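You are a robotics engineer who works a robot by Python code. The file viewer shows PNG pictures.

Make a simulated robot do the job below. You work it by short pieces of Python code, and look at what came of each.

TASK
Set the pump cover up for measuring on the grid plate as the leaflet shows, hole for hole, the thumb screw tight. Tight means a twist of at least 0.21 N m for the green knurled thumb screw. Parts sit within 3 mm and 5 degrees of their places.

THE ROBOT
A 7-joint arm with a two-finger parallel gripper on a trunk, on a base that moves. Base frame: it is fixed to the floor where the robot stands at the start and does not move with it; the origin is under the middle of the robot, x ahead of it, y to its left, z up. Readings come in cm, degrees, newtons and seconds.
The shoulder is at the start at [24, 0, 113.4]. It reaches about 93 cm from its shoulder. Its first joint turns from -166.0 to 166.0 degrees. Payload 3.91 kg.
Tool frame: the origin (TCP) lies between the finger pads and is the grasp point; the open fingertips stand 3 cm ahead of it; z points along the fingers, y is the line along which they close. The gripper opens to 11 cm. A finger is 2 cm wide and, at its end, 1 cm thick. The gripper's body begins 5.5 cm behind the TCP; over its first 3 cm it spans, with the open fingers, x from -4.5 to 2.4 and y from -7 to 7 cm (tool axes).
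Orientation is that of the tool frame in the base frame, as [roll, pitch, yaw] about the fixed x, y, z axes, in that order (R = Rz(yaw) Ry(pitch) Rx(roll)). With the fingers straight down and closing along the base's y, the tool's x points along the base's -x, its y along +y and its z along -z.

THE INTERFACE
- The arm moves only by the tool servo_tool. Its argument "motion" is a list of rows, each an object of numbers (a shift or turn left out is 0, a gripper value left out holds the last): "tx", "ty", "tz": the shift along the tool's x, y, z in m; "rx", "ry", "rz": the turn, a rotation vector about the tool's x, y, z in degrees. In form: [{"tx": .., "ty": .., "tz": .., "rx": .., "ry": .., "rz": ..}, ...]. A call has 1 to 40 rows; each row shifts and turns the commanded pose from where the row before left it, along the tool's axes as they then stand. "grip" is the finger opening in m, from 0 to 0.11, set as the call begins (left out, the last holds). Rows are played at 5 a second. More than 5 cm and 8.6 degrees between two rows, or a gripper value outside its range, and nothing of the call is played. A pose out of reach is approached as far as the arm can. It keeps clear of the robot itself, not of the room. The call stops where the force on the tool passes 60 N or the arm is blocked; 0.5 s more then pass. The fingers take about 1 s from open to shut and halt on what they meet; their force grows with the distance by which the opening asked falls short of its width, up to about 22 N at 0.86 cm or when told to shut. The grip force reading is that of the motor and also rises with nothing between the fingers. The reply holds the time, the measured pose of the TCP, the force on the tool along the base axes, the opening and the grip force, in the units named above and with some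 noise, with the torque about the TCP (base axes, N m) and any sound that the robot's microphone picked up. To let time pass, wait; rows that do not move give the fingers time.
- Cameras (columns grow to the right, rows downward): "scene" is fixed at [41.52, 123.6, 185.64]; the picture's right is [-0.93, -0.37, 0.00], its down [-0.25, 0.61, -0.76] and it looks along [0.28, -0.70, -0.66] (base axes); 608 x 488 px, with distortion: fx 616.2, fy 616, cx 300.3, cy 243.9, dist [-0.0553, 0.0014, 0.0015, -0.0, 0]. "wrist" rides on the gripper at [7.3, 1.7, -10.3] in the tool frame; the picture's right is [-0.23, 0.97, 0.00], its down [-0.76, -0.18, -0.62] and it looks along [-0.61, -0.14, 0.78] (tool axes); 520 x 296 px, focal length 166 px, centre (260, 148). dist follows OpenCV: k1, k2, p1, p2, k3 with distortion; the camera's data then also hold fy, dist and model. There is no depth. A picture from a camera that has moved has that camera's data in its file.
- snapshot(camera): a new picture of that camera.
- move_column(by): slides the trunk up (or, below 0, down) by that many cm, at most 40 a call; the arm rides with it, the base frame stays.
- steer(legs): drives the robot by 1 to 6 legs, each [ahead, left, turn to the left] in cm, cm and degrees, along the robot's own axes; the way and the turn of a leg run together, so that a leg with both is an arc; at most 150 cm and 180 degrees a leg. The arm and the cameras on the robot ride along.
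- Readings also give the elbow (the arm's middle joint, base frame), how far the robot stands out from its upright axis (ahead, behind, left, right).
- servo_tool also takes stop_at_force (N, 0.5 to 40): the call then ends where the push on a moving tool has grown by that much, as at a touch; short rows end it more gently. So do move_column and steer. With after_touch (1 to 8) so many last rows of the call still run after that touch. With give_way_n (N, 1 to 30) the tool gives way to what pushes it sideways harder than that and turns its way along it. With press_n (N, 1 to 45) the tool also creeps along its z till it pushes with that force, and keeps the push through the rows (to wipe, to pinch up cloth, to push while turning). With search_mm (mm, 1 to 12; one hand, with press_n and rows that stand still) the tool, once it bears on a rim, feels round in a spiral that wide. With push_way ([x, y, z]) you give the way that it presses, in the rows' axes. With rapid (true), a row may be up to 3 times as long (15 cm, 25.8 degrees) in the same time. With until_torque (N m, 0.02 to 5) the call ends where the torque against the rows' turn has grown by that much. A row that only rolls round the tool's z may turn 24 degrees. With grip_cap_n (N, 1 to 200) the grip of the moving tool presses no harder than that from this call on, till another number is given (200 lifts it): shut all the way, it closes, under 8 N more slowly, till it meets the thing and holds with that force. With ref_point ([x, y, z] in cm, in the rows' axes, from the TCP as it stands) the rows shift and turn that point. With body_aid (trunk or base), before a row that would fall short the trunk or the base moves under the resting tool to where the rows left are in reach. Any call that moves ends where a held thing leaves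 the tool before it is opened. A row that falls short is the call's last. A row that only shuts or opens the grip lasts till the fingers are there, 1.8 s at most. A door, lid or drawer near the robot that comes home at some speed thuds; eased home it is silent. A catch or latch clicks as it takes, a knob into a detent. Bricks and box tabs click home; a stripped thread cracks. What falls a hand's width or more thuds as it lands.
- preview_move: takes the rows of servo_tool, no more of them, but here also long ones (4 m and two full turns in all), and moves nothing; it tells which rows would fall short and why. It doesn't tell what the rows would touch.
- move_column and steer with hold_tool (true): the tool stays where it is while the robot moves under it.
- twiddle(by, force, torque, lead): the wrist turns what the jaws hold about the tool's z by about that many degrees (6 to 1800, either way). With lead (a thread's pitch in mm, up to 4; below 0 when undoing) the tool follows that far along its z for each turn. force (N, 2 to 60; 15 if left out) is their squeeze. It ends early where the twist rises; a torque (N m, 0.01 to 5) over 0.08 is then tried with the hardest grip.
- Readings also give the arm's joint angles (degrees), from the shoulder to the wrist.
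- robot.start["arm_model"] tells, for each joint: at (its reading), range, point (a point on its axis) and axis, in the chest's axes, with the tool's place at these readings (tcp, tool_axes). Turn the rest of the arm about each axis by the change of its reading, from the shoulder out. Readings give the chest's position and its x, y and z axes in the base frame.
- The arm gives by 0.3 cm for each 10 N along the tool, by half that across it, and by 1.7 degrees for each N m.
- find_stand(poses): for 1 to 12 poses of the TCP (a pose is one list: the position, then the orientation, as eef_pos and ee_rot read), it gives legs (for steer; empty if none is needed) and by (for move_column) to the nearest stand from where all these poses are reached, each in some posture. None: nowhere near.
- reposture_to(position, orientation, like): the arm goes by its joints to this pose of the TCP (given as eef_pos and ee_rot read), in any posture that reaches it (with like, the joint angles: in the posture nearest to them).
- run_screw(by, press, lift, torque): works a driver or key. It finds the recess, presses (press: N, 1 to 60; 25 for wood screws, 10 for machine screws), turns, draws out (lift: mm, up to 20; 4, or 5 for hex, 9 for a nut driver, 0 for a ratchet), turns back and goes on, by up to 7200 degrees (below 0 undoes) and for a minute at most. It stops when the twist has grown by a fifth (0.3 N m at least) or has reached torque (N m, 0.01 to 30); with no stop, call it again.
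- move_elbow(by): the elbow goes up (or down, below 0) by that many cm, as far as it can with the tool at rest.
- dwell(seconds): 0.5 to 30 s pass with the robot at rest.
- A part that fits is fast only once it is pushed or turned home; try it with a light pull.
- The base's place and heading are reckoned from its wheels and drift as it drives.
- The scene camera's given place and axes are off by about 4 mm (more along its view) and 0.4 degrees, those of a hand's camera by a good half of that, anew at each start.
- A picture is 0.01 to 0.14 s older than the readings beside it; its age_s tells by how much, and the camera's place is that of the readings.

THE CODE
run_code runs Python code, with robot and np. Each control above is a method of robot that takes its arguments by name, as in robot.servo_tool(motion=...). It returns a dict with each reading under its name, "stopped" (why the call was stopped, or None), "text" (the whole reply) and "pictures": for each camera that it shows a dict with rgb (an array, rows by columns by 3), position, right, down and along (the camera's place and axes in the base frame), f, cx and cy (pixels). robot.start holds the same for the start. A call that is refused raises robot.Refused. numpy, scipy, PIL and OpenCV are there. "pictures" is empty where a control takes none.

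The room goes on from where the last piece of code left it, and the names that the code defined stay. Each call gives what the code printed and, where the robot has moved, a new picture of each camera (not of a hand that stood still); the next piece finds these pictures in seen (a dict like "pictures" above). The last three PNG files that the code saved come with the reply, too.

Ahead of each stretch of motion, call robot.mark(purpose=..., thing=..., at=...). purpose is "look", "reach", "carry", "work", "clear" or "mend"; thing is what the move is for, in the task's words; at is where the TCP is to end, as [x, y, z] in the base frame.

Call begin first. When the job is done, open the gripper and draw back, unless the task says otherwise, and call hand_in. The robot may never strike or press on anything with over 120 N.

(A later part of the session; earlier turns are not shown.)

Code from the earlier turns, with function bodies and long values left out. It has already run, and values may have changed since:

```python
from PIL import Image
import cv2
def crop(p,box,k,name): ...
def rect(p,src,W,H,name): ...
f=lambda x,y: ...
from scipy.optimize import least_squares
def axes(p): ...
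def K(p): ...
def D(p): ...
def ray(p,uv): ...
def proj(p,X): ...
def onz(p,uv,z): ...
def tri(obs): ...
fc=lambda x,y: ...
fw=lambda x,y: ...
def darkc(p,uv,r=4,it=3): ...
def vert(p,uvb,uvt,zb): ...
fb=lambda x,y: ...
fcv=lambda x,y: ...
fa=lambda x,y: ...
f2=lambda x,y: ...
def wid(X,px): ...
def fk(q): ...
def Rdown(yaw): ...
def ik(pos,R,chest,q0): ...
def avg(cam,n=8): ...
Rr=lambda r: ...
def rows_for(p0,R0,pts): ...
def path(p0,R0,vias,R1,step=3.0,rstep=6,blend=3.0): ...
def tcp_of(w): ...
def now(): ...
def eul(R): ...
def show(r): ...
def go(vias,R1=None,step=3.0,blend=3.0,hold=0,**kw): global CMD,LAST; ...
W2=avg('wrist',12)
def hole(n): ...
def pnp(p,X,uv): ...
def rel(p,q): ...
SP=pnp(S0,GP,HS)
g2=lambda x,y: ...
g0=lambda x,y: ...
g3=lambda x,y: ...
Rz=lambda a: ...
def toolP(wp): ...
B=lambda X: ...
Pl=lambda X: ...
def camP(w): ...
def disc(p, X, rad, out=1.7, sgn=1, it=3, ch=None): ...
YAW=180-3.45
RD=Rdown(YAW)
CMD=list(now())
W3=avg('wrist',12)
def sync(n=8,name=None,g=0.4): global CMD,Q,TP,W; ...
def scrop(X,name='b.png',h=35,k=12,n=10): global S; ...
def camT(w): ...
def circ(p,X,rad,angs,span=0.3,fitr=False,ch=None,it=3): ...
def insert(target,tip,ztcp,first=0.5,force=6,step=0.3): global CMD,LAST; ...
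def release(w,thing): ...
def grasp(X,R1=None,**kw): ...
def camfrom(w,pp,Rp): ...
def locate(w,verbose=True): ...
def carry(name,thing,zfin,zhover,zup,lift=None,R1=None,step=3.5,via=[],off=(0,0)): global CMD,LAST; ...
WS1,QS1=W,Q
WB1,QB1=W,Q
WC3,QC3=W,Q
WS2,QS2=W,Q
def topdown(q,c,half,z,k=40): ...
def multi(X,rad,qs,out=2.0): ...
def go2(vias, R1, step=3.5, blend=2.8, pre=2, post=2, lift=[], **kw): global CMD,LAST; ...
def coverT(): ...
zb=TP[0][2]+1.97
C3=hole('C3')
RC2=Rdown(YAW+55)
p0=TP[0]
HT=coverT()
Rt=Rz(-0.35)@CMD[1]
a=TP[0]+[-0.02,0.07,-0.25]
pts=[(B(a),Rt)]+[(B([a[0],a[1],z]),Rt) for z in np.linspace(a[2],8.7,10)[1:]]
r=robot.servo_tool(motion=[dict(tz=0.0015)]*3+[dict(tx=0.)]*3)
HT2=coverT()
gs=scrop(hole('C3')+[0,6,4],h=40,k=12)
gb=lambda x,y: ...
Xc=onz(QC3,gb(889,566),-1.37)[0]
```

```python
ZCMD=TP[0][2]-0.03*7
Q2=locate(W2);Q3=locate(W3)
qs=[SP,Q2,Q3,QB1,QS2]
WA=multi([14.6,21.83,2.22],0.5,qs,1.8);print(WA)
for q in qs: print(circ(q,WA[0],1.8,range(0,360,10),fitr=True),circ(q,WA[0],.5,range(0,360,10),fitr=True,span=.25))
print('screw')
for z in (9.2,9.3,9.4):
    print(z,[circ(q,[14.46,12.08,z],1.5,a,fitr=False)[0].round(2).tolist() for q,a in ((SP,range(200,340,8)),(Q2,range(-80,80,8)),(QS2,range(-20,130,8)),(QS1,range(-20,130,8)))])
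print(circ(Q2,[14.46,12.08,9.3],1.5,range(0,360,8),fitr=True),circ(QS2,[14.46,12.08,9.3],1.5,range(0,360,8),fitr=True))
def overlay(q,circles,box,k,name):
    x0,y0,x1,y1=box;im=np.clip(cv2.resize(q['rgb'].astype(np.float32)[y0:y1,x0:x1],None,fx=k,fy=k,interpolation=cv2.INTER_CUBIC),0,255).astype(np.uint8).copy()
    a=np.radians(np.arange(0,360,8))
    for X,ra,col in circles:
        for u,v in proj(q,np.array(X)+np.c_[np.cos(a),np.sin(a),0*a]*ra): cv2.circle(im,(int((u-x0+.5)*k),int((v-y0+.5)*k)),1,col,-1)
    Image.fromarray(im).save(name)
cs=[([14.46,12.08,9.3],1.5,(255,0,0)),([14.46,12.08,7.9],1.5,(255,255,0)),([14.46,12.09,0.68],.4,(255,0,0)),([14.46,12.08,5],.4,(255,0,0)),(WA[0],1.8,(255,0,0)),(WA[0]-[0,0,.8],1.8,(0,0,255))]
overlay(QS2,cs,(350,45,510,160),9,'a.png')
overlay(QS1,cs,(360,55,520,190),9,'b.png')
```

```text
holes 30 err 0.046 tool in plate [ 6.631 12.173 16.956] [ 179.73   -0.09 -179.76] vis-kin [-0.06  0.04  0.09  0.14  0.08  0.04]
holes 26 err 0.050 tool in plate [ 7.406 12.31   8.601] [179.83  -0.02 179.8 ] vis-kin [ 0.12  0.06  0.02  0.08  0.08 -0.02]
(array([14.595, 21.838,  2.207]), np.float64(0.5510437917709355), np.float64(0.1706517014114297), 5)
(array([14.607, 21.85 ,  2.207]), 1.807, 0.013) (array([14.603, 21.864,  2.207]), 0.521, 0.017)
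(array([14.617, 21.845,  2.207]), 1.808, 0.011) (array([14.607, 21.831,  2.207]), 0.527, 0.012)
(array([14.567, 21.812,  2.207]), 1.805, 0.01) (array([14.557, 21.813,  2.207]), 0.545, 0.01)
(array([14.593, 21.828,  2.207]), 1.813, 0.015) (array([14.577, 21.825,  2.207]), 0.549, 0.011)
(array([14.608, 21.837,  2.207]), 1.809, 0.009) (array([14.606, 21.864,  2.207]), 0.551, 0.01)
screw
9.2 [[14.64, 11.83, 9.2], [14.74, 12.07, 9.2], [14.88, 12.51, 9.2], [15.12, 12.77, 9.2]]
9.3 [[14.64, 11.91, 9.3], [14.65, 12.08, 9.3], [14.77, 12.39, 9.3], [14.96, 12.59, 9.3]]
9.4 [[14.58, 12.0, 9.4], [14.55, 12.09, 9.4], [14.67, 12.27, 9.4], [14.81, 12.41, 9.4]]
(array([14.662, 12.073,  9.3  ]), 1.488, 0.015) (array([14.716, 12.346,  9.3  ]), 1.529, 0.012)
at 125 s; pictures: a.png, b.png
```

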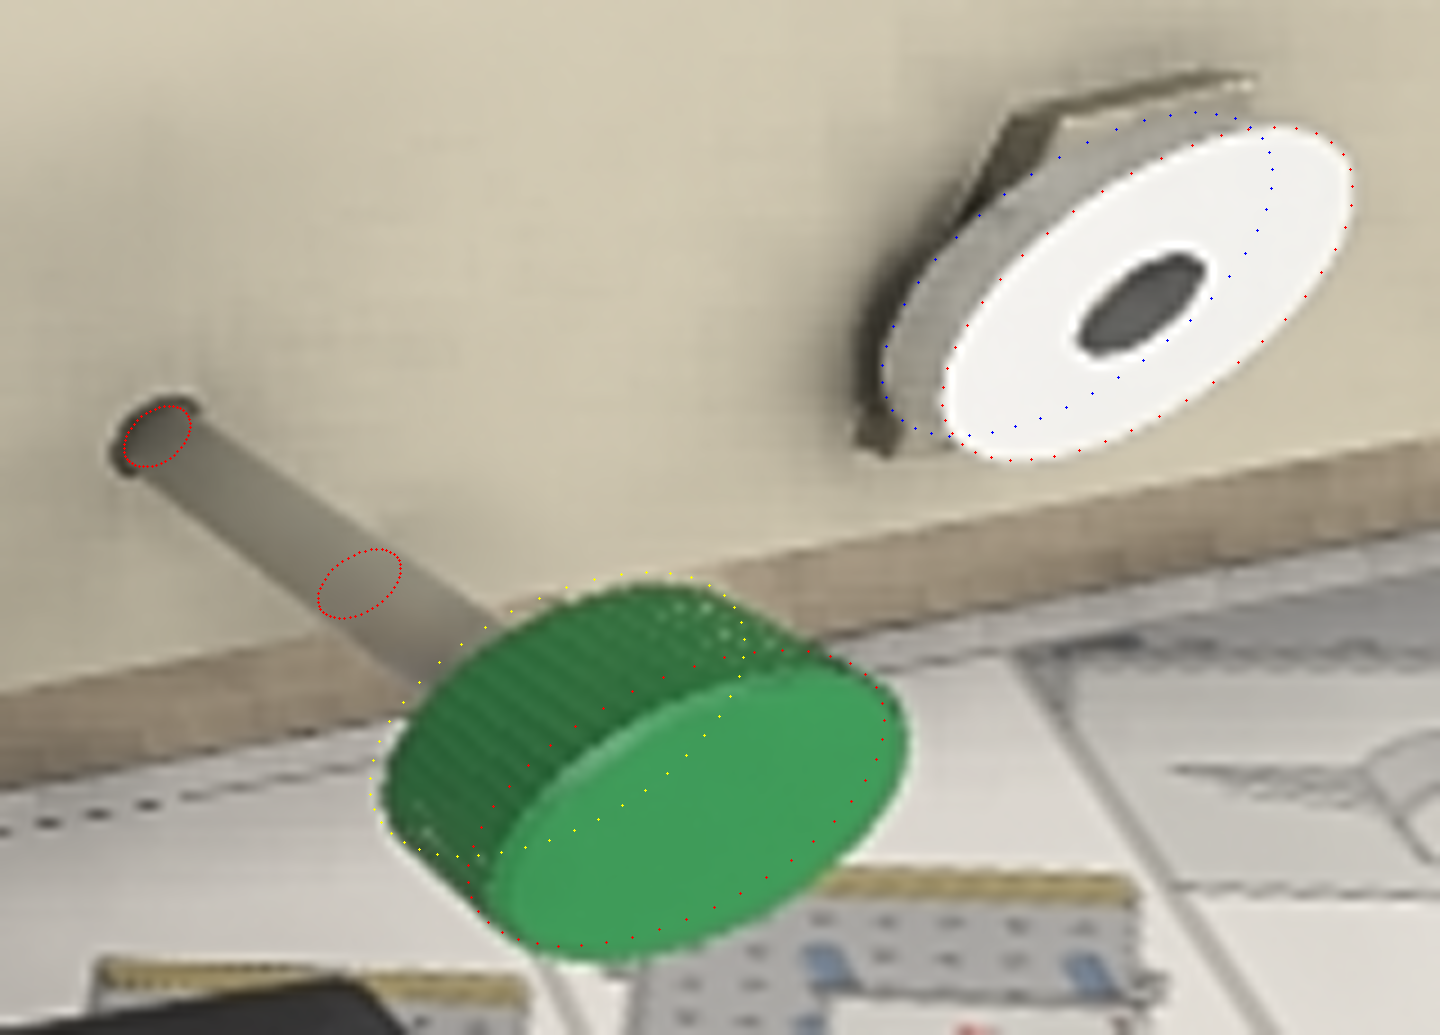

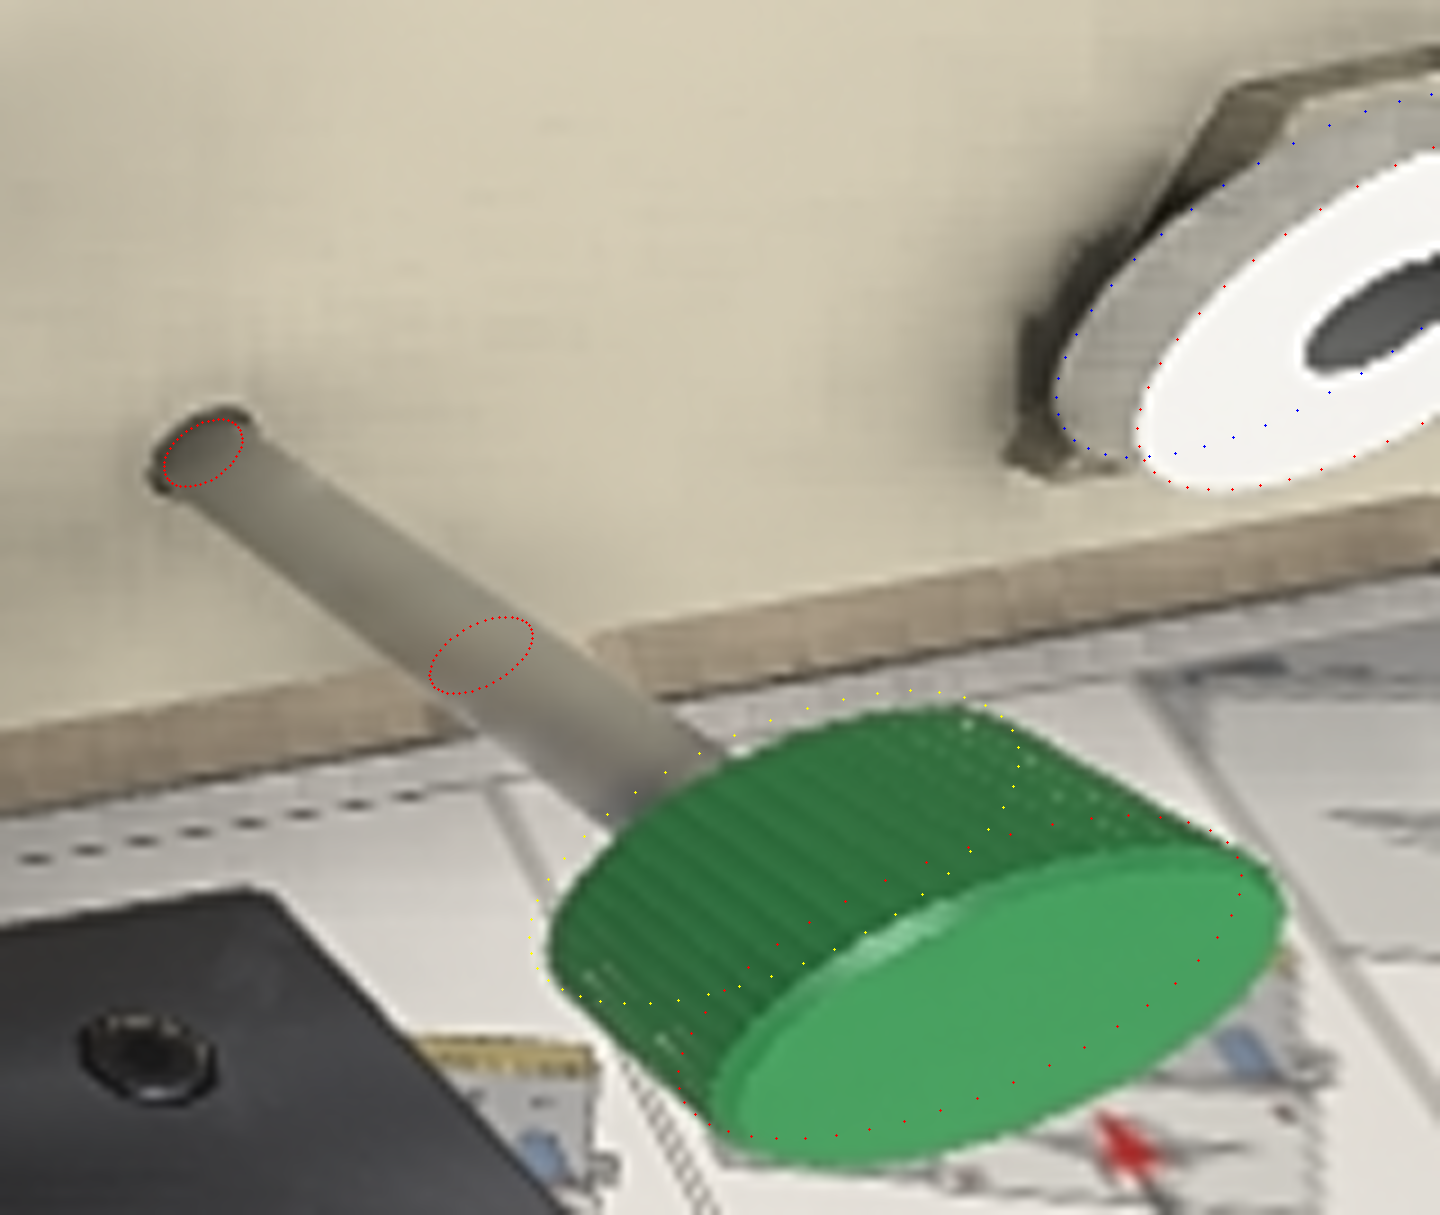

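```python
release(0.06,'pump cover');sync();CMD[0]=B([TP[0][0],TP[0][1],min(ZCMD,TP[0][2])])
WX=np.array([14.60,21.83,0])
robot.mark(purpose='reach',thing='washer',at=B(WX+[0,0,4.52]).tolist())
r=go2([B(C3+[0,0,15]),B(WX+[0,0,15]),B(WX+[0,0,4.8])],RD,step=3.0,blend=2.8,pre=2,post=4)
sync();crop(W,(0,0,520,296),3,'a.png');wc=circ(Q,WA[0],1.8,range(0,360,10));print(wc,circ(Q,WA[0],.54,range(0,360,10)))
gs=scrop(hole('C3')+[0,0,4],h=55,k=8)
```

```text
t 126.5 stop None | tcp [77.355 27.456 97.457] [-179.74   -0.09 -128.67] | eef [77.29, 27.49, 97.29] F [0.8, -0.5, 0.7] T [-0.02, 0.0, -0.01] w 5.97 0.0 q [61.2, 92.6, -84.3, 122.5, 95.1, -93.6, 10.3]
    {'mean force': [-0.37, -0.04, -1.21], "joints allow a turn about the tool's z of": [160.0, -180.0]}
holes 7 err 0.090 tool in plate [ 7.947 -7.924  9.372] [-179.87    0.04 -125.24] vis-kin [-0.04 -0.09 -0.02  0.18  0.03 -0.02]
t 130.8 stop None | tcp [85.586 56.927 92.324] [-179.98   -0.05  176.59] | eef [85.74, 56.83, 92.34] F [0.1, 0.3, 0.2] T [0.0, 0.0, -0.01] w 5.97 0.0 q [12.4, 94.4, -95.3, 87.0, 94.6, -85.0, 77.7]
    {"joints allow a turn about the tool's z of": [90.0, -250.0]}
holes 4 err 0.042 tool in plate [14.514 21.987  4.453] [ 179.97   -0.11 -179.9 ] vis-kin [ 0.08 -0.09  0.19  0.05  0.05  0.06]
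(array([14.593, 21.862,  2.207]), 1.8, 0.009) (array([14.588, 21.856,  2.207]), 0.54, 0.017)
at 131 s; pictures: scene, wrist, a.png, b.png
```

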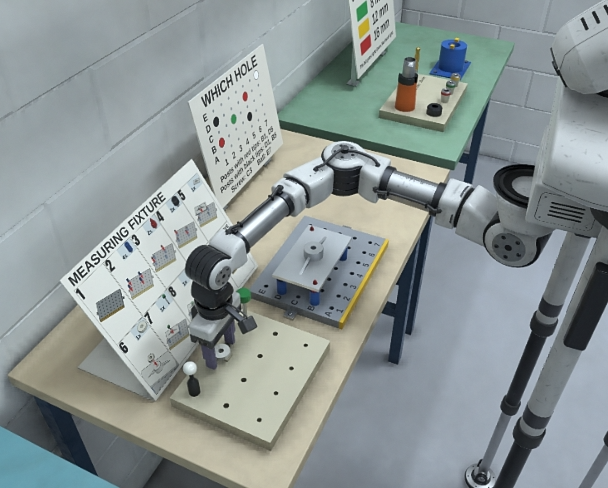

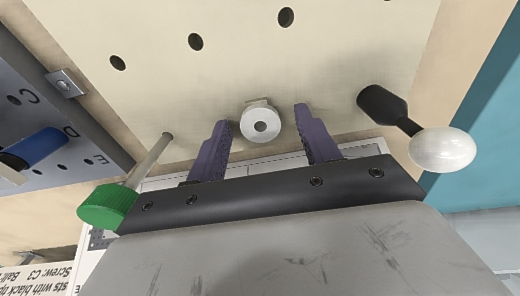

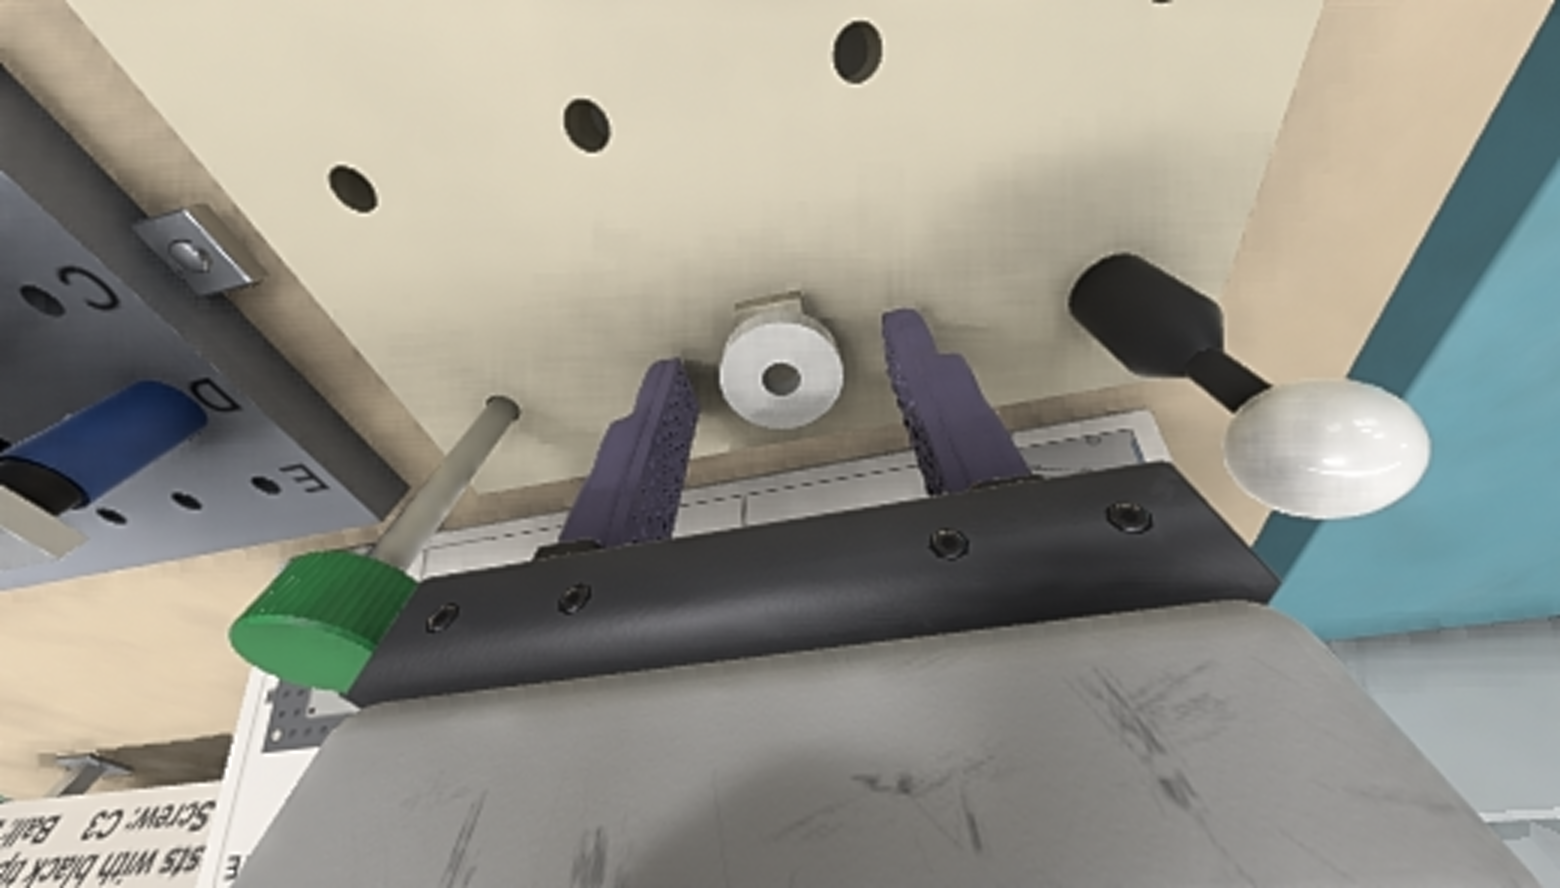

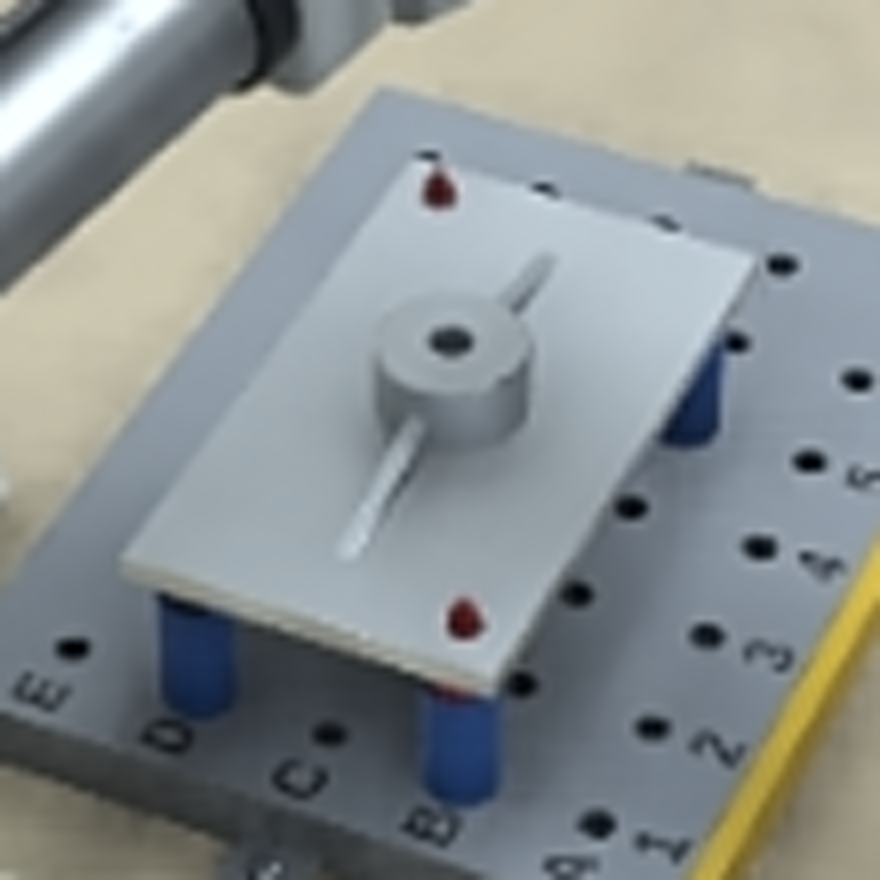

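```python
WW,QW=W,Q
crop(W,(0,115,90,205),12,'b.png')
SQ=dict(SP);SQ['rgb']=S['rgb'];print('boss by scene',disc(SQ,[8,-8,8.2],.6,out=1.8))
r=grasp([14.59,21.86,4.58])
assert 3.2<r['grip_width']<3.7
zb=TP[0][2]-1.41
r=carry('C3','washer',zb+8.2,zb+8.2+1.5,15.5,lift=[0.5,1.4,2.8,4.6,6.6],step=3.0)
sync(name='a.png');ht=circ(camT(W),[0,0,zb-.8],0.54,range(0,360,12),span=.25);print(zb,ht,circ(camT(W),[0,0,zb-.8],1.8,list(range(125,240,8))+list(range(-50,60,8)),span=.2),circ(camT(W),[0,0,zb],1.8,range(-50,60,8),span=.2))
print('boss',circ(Q,[8,-8,8.2],2.2,range(110,240,8),span=.25),circ(Q,[8,-8,6.0],2.2,range(110,240,8),span=.25))
```

```text
boss by scene (array([ 7.958, -7.877,  8.2  ]), np.float64(0.6205296649932867), np.float32(113.902405), np.float32(4.4062934))
t 132.1 stop None | tcp [85.769 56.503 92.571] [-179.89    0.14  176.56] | eef [85.88, 56.55, 92.51] F [-0.4, 0.1, -0.4] T [0.0, -0.01, 0.0] w 3.51 21.9 q [12.7, 94.5, -95.1, 87.1, 94.7, -85.2, 77.5]
    {'mean force': [-0.18, -0.05, 0.19], "joints allow a turn about the tool's z of": [90.0, -250.0]}
holes 4 err 0.054 tool in plate [14.62 21.74  4.6 ] [ 179.97    0.03 -179.92] vis-kin [-0.02  0.07  0.09  0.15  0.11  0.07]
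t 136.7 stop None | tcp [ 77.344  27.207 101.118] [-179.97    0.05  176.54] | eef [77.45, 27.39, 101.05] F [0.1, 0.1, -0.9] T [0.01, 0.01, -0.02] w 3.51 22.1 q [61.7, 98.5, -81.7, 121.4, 101.5, -92.6, 64.0]
    {"joints allow a turn about the tool's z of": [110.0, -230.0]}
holes 11 err 0.052 tool in plate [ 7.937 -7.883 13.053] [ 179.98    0.02 -179.93] vis-kin [-0.05  0.2  -0.    0.04  0.04  0.08]
3.1900686247254413 (array([ 0.026, -0.023,  2.39 ]), 0.54, 0.013) (array([ 0.035, -0.017,  2.39 ]), 1.8, 0.006) (array([0.012, 0.006, 3.19 ]), 1.8, 0.027)
boss (array([ 7.925, -7.9  ,  8.2  ]), 2.2, 0.007) (array([ 7.978, -7.894,  6.   ]), 2.2, 0.002)
at 137 s; pictures: scene, wrist, b.png, a.png
```

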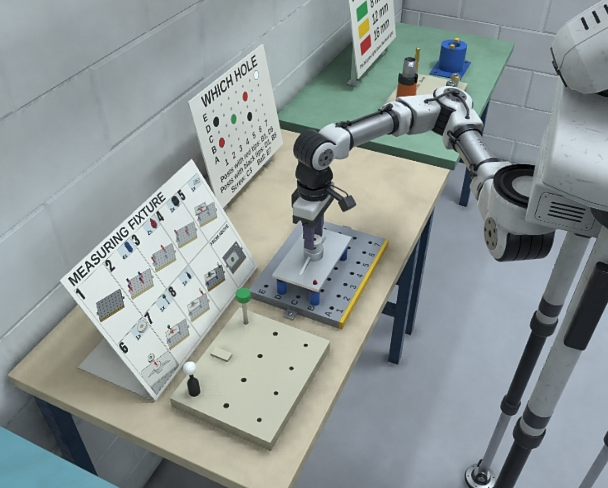

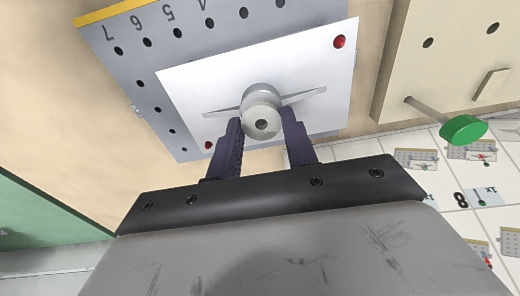

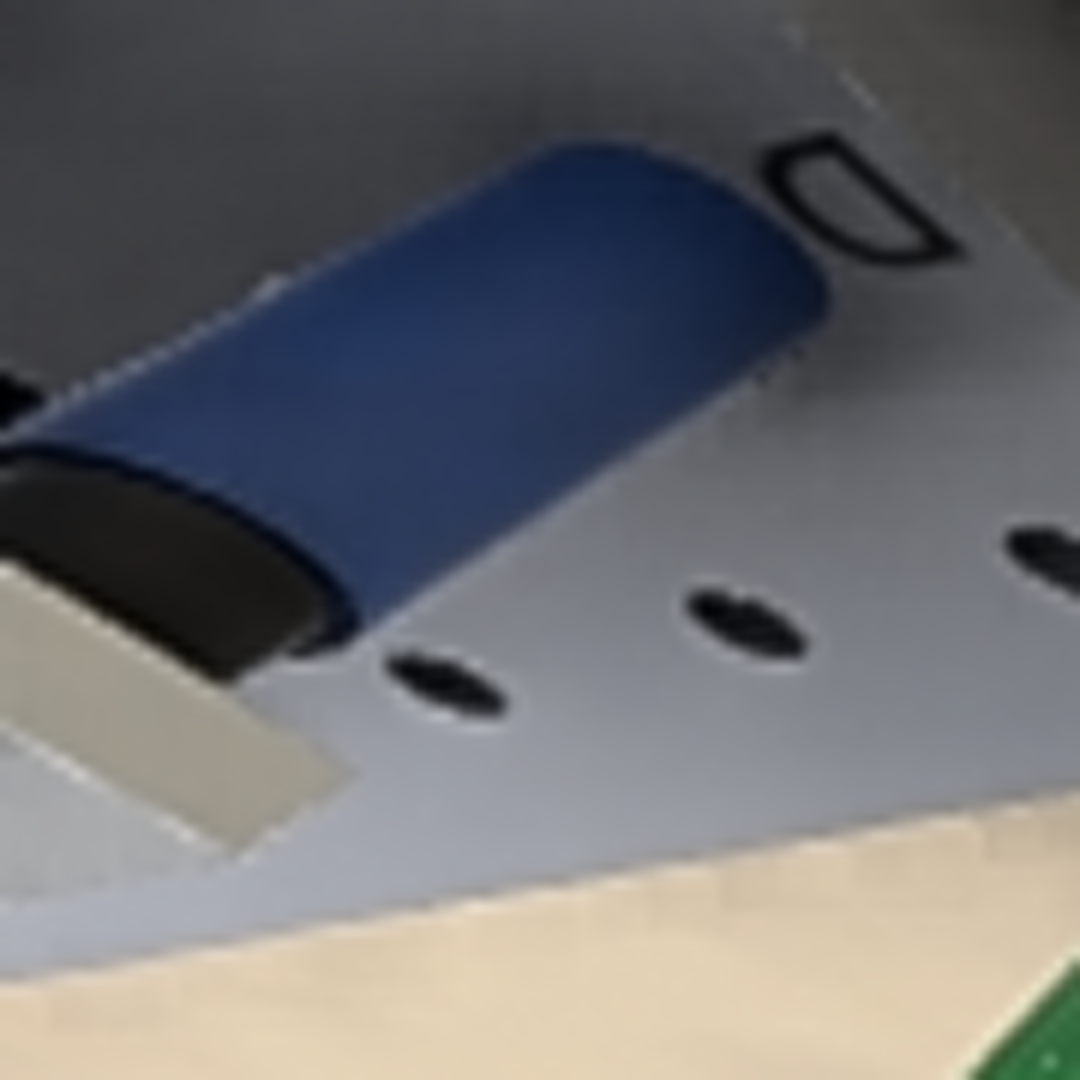

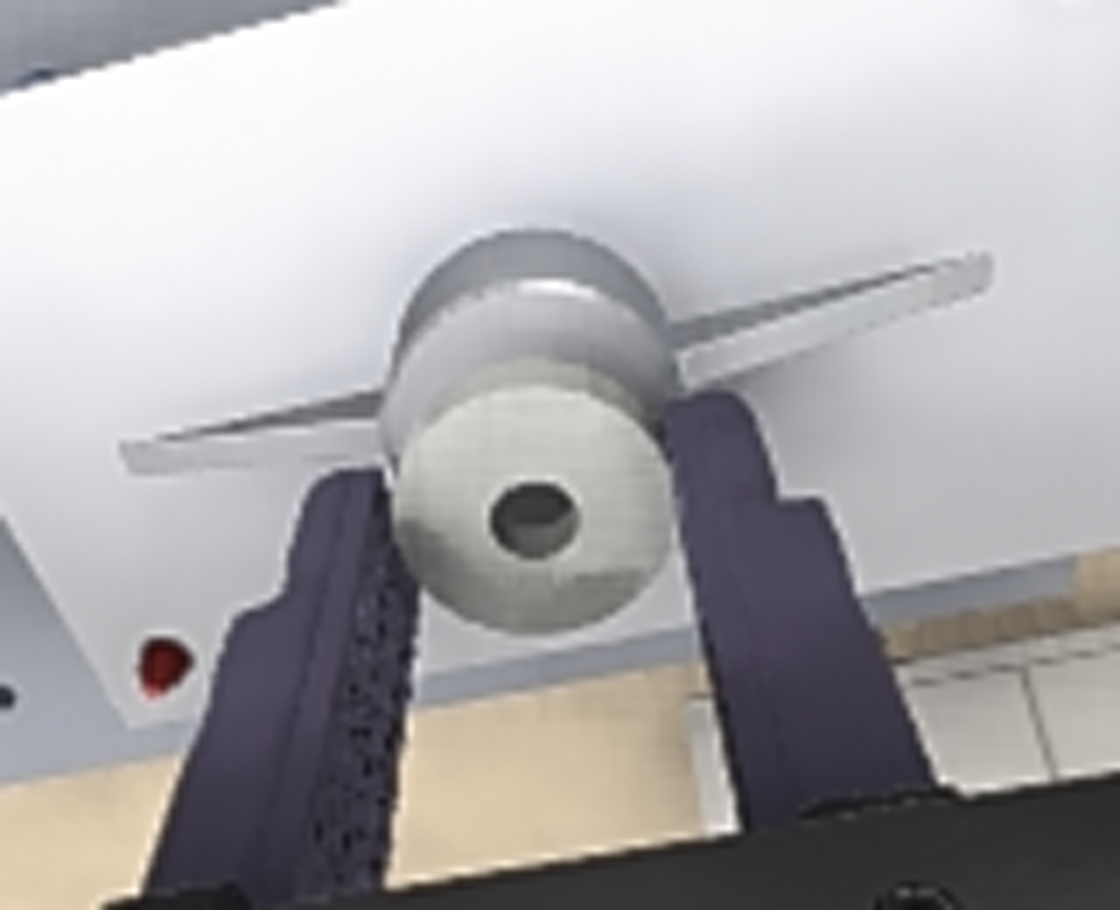

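```python
gq=lambda x,y:((x+.5)/12-.5,115+(y+.5)/12-.5)
Xt,e=tri([(QW,gq(232,858)),(SP,gs(122,556))]);print('corner top',Xt,e,'thick',least_squares(lambda h:proj(QW,Xt+[0,0,h[0]])[0]-gq(355,775),[-.5]).x)
r=insert([7.99,-7.98],[.025,-.015,zb],zb+8.2-0.12,first=0.4,force=5)
sync(name='a.png');print(circ(Q,[8,-8,9.0],0.54,range(0,360,12),span=.25),circ(camT(W),[0,0,zb-.8],0.54,range(0,360,12),span=.25))
```

```text
corner top [13.411  1.578  6.02 ] [array([-0.073, -0.087]), array([-0.035, -0.018])] thick [-0.772]
tip [ 7.913 -7.897  9.863] corr [ 0.077 -0.083]
t 138.6 stop stopped in row 7: the force on the tool changed by as much as was asked; the commanded pose now lies on the row's line, as far along as the tool got | tcp [77.463 27.417 99.317] [-180.      0.06  176.5 ] | eef [77.44, 27.33, 99.49] F [-1.2, -0.1, 0.5] T [-0.01, 0.0, 0.0] w 3.51 21.8 q [61.7, 97.8, -83.9, 121.7, 99.8, -91.1, 63.9]
    {"joints allow a turn about the tool's z of": [110.0, -230.0], 'stopped in row 7': "the force on the tool changed by as much as was asked; the commanded pose now lies on the row's line, as far along as the tool got"}
holes 9 err 0.047 tool in plate [ 8.083 -7.947 11.453] [ 179.99    0.03 -179.95] vis-kin [-0.01 -0.08  0.2   0.01  0.02  0.1 ]
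(array([ 8.095, -7.976,  9.   ]), 0.54, 0.013) (array([ 0.026, -0.022,  2.39 ]), 0.54, 0.012)
at 139 s; pictures: scene, wrist, a.png
```

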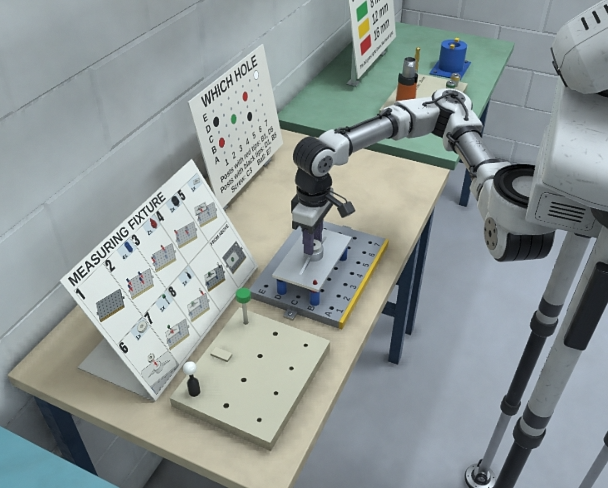

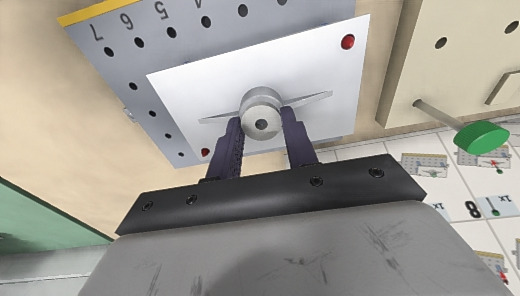

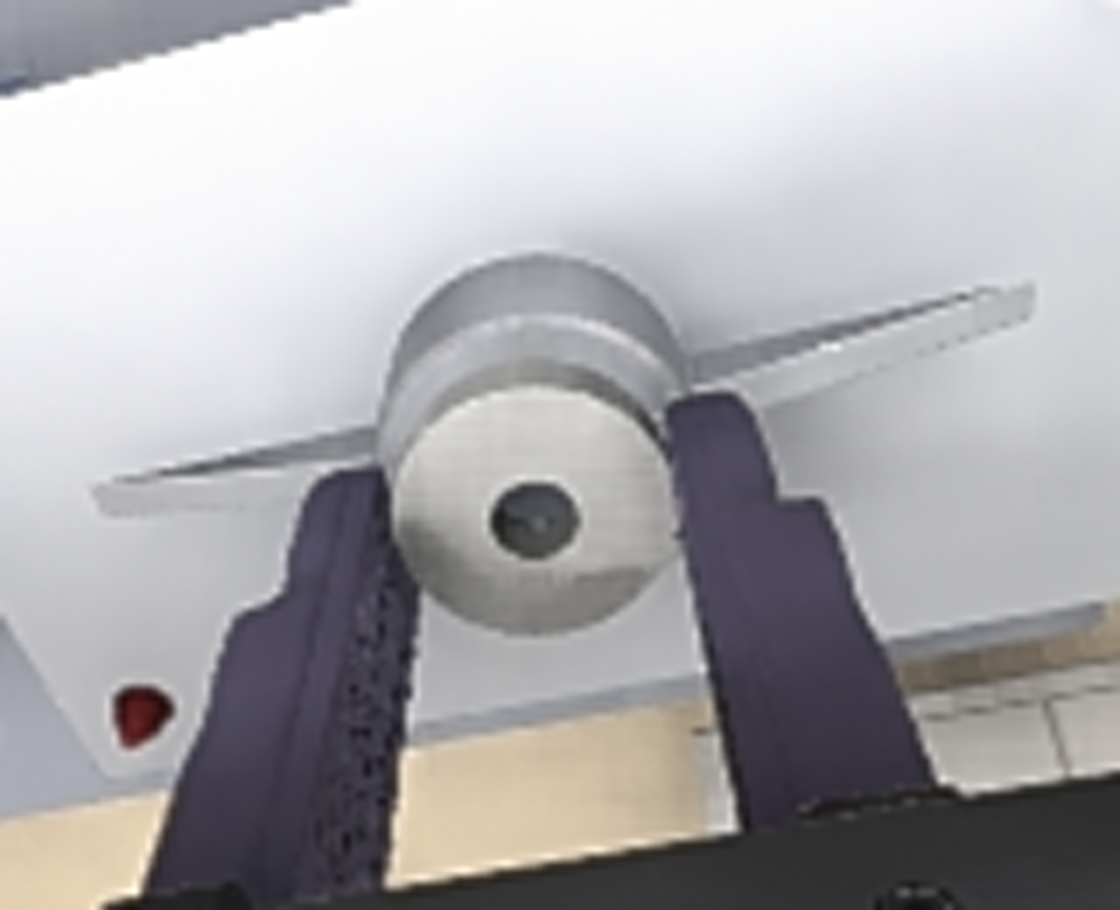

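```python
for z in (9.5,9.55,9.6): print(z,[circ(q,[14.46,12.08,z],1.5,range(0,360,8))[0].round(2).tolist() for q in (Q2,QS2,QS1,Q)])
for z in (7.9,8.0,8.1): print(z,[circ(q,[14.46,12.08,z],1.5,a,span=.2)[0].round(2).tolist() for q,a in ((Q2,range(110,250,8)),(QS2,range(160,300,8)),(QS1,range(160,300,8)),(QW,range(90,190,8)))])
release(0.052,'washer');sync();print(circ(Q,[8,-8,9.04],0.54,range(0,360,12),span=.25),circ(Q,[8,-8,9.04],1.8,range(0,360,12),span=.25))
SX=np.array([14.47,12.09,0])
robot.mark(purpose='reach',thing='green thumb screw',at=B(SX+[0,0,11.2]).tolist())
r=go([B(C3+[0,0,15.2]),B(SX+[0,0,15.6]),B(SX+[0,0,11.35])],RD,step=3.0,blend=2.0)
sync(name='a.png');print(circ(Q,SX+[0,0,9.56],1.5,range(-80,80,8)),circ(Q,SX+[0,0,8.0],1.5,range(110,250,8)),circ(Q,SX+[0,0,0.68],.53,range(70,290,10),span=.2))
gs=scrop(hole('C3')+[0,0,8],h=35,k=12)
```

```text
9.5 [[14.47, 12.09, 9.5], [14.53, 12.14, 9.5], [14.6, 12.19, 9.5], [14.55, 12.19, 9.5]]
9.55 [[14.42, 12.1, 9.55], [14.49, 12.08, 9.55], [14.53, 12.11, 9.55], [14.5, 12.12, 9.55]]
9.6 [[14.38, 12.1, 9.6], [14.44, 12.03, 9.6], [14.46, 12.02, 9.6], [14.45, 12.04, 9.6]]
7.9 [[14.62, 12.08, 7.9], [14.6, 12.23, 7.9], [14.62, 12.26, 7.9], [14.65, 12.37, 7.9]]
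8.0 [[14.55, 12.09, 8.0], [14.52, 12.15, 8.0], [14.52, 12.16, 8.0], [14.54, 12.01, 8.0]]
8.1 [[14.48, 12.1, 8.1], [14.45, 12.06, 8.1], [14.43, 12.05, 8.1], [14.46, 12.15, 8.1]]
t 139.6 stop None | tcp [77.461 27.417 99.316] [180.     0.05 176.5 ] | eef [77.44, 27.33, 99.48] F [-0.1, 0.5, -0.3] T [0.0, 0.04, 0.01] w 5.21 0.0 q [61.8, 97.8, -83.8, 121.7, 99.8, -91.1, 63.9]
    {'mean force': [0.05, -0.19, -0.11], "joints allow a turn about the tool's z of": [110.0, -230.0]}
holes 9 err 0.036 tool in plate [ 8.082 -7.949 11.451] [ 179.98    0.02 -179.95] vis-kin [-0.01 -0.09  0.2   0.02  0.03  0.1 ]
(array([ 8.068, -7.968,  9.04 ]), 0.54, 0.012) (array([ 8.065, -7.964,  9.04 ]), 1.8, 0.007)
t 142.5 stop None | tcp [85.078 47.168 99.351] [-179.94    0.07  176.6 ] | eef [85.0, 47.1, 99.17] F [-0.2, 0.2, 0.0] T [0.01, 0.01, 0.0] w 5.21 0.1 q [27.3, 99.7, -89.3, 97.9, 99.6, -89.5, 74.1]
    {"joints allow a turn about the tool's z of": [100.0, -240.0]}
holes 3 err 0.079 tool in plate [14.485 12.247 11.212] [-179.99    0.06  179.8 ] vis-kin [-0.02 -0.06 -0.07  0.05  0.01 -0.25]
(array([14.399, 12.062,  9.56 ]), 1.5, 0.011) (array([14.498, 12.056,  8.   ]), 1.5, 0.001) (array([14.417, 12.071,  0.68 ]), 0.53, 0.008)
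at 142 s; pictures: scene, wrist, a.png, b.png
```

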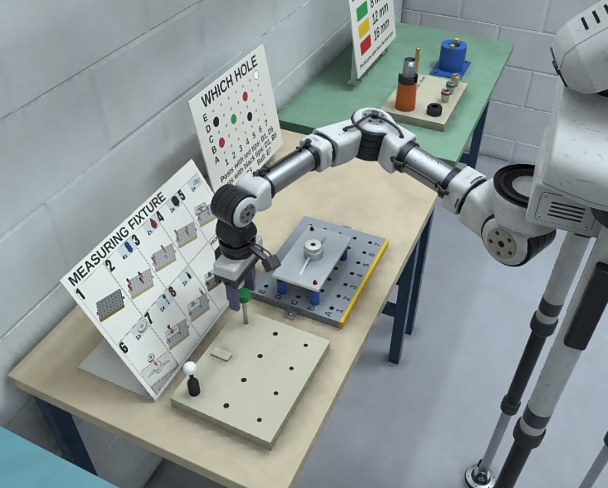

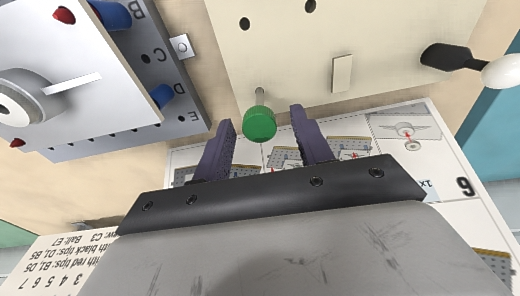

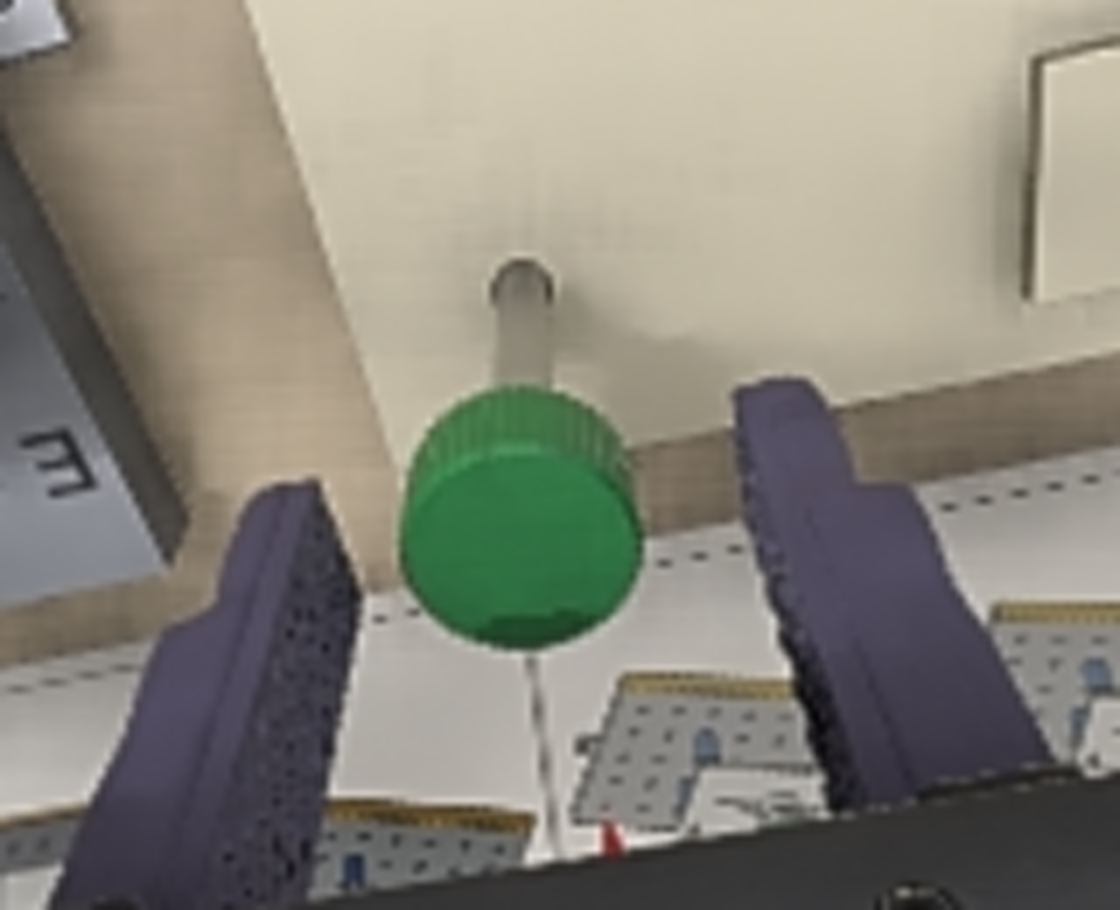

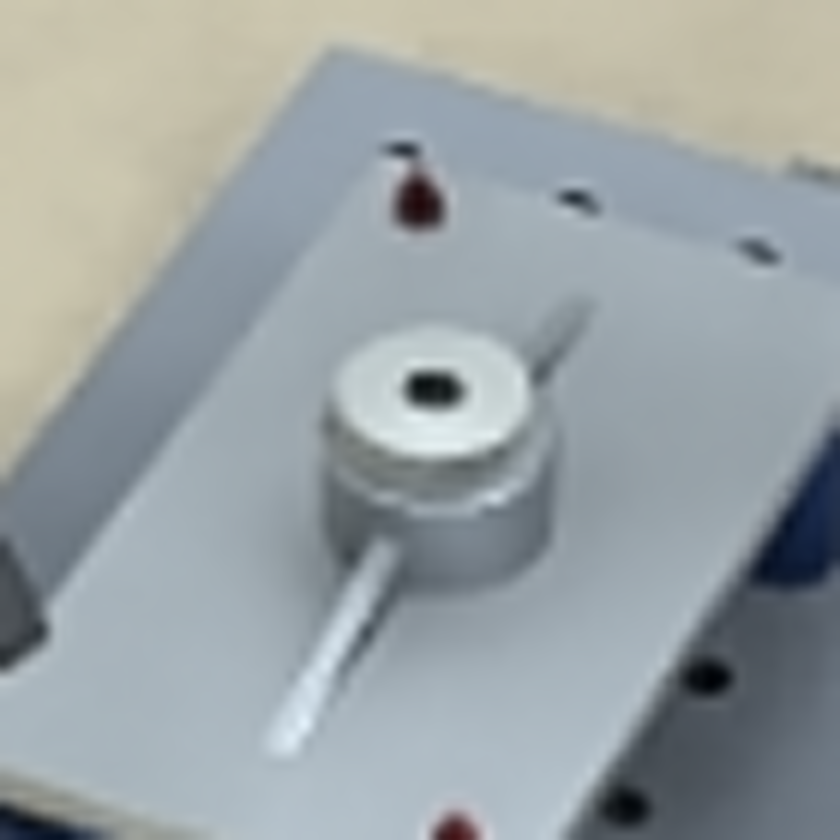

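```python
WW2,QW2=W,Q
r=grasp([14.44,12.07,11.33])
assert 2.7<r['grip_width']<3.1
zb=TP[0][2]-8.07;print(zb,circ(camT(W),[0,0,zb-1.5],1.5,range(125,240,8),span=.2),circ(camT(W),[0,0,zb],1.5,range(-50,70,8),span=.2))
p0=TP[0]
print(robot.preview_move(motion=rows_for(CMD[0],CMD[1],path(CMD[0],CMD[1],[B([p0[0],p0[1],24.6]),B(C3+[0,0,24.6]),B(C3+[0,0,12.3])],RD)))['text'])
r=carry('C3','green thumb screw',zb+10,23.4,24.6,lift=[0.4,1.0,1.8,2.8,4.0],step=2.8)
sync(name='a.png',g=1);gs=scrop(TP[0]-[0,0,9],h=35,k=14,n=16)
```

```text
t 143.5 stop None | tcp [85.094 46.884 99.439] [-179.93    0.05  176.57] | eef [85.19, 46.86, 99.4] F [0.4, 1.0, 0.5] T [-0.02, -0.01, -0.01] w 2.88 22.2 q [27.7, 99.7, -89.0, 98.1, 99.7, -89.6, 73.9]
    {'mean force': [-0.04, -0.2, 0.11], "joints allow a turn about the tool's z of": [100.0, -240.0]}
holes 3 err 0.058 tool in plate [14.485 12.022 11.326] [-179.97    0.04  179.87] vis-kin [-0.06 -0.01 -0.05  0.03  0.01 -0.15]
3.2564138600516994 (array([ 0.117, -0.006,  1.756]), 1.5, 0.009) (array([ 0.006, -0.005,  3.256]), 1.5, 0.001)
every row is in reach
t 147.7 stop None | tcp [ 77.514  27.169 111.58 ] [-179.94    0.06  176.53] | eef [77.42, 27.19, 111.49] F [-0.1, -0.3, -0.7] T [0.04, -0.01, -0.01] w 2.88 22.4 q [61.2, 105.5, -70.3, 114.7, 112.6, -100.6, 61.9]
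    {"joints allow a turn about the tool's z of": [120.0, -230.0]}
holes 12 err 0.071 tool in plate [ 8.061 -8.076 23.528] [-179.97   -0.01 -179.92] vis-kin [-0.1   0.03  0.01  0.03  0.07  0.1 ]
at 148 s; pictures: scene, wrist, a.png, b.png
```

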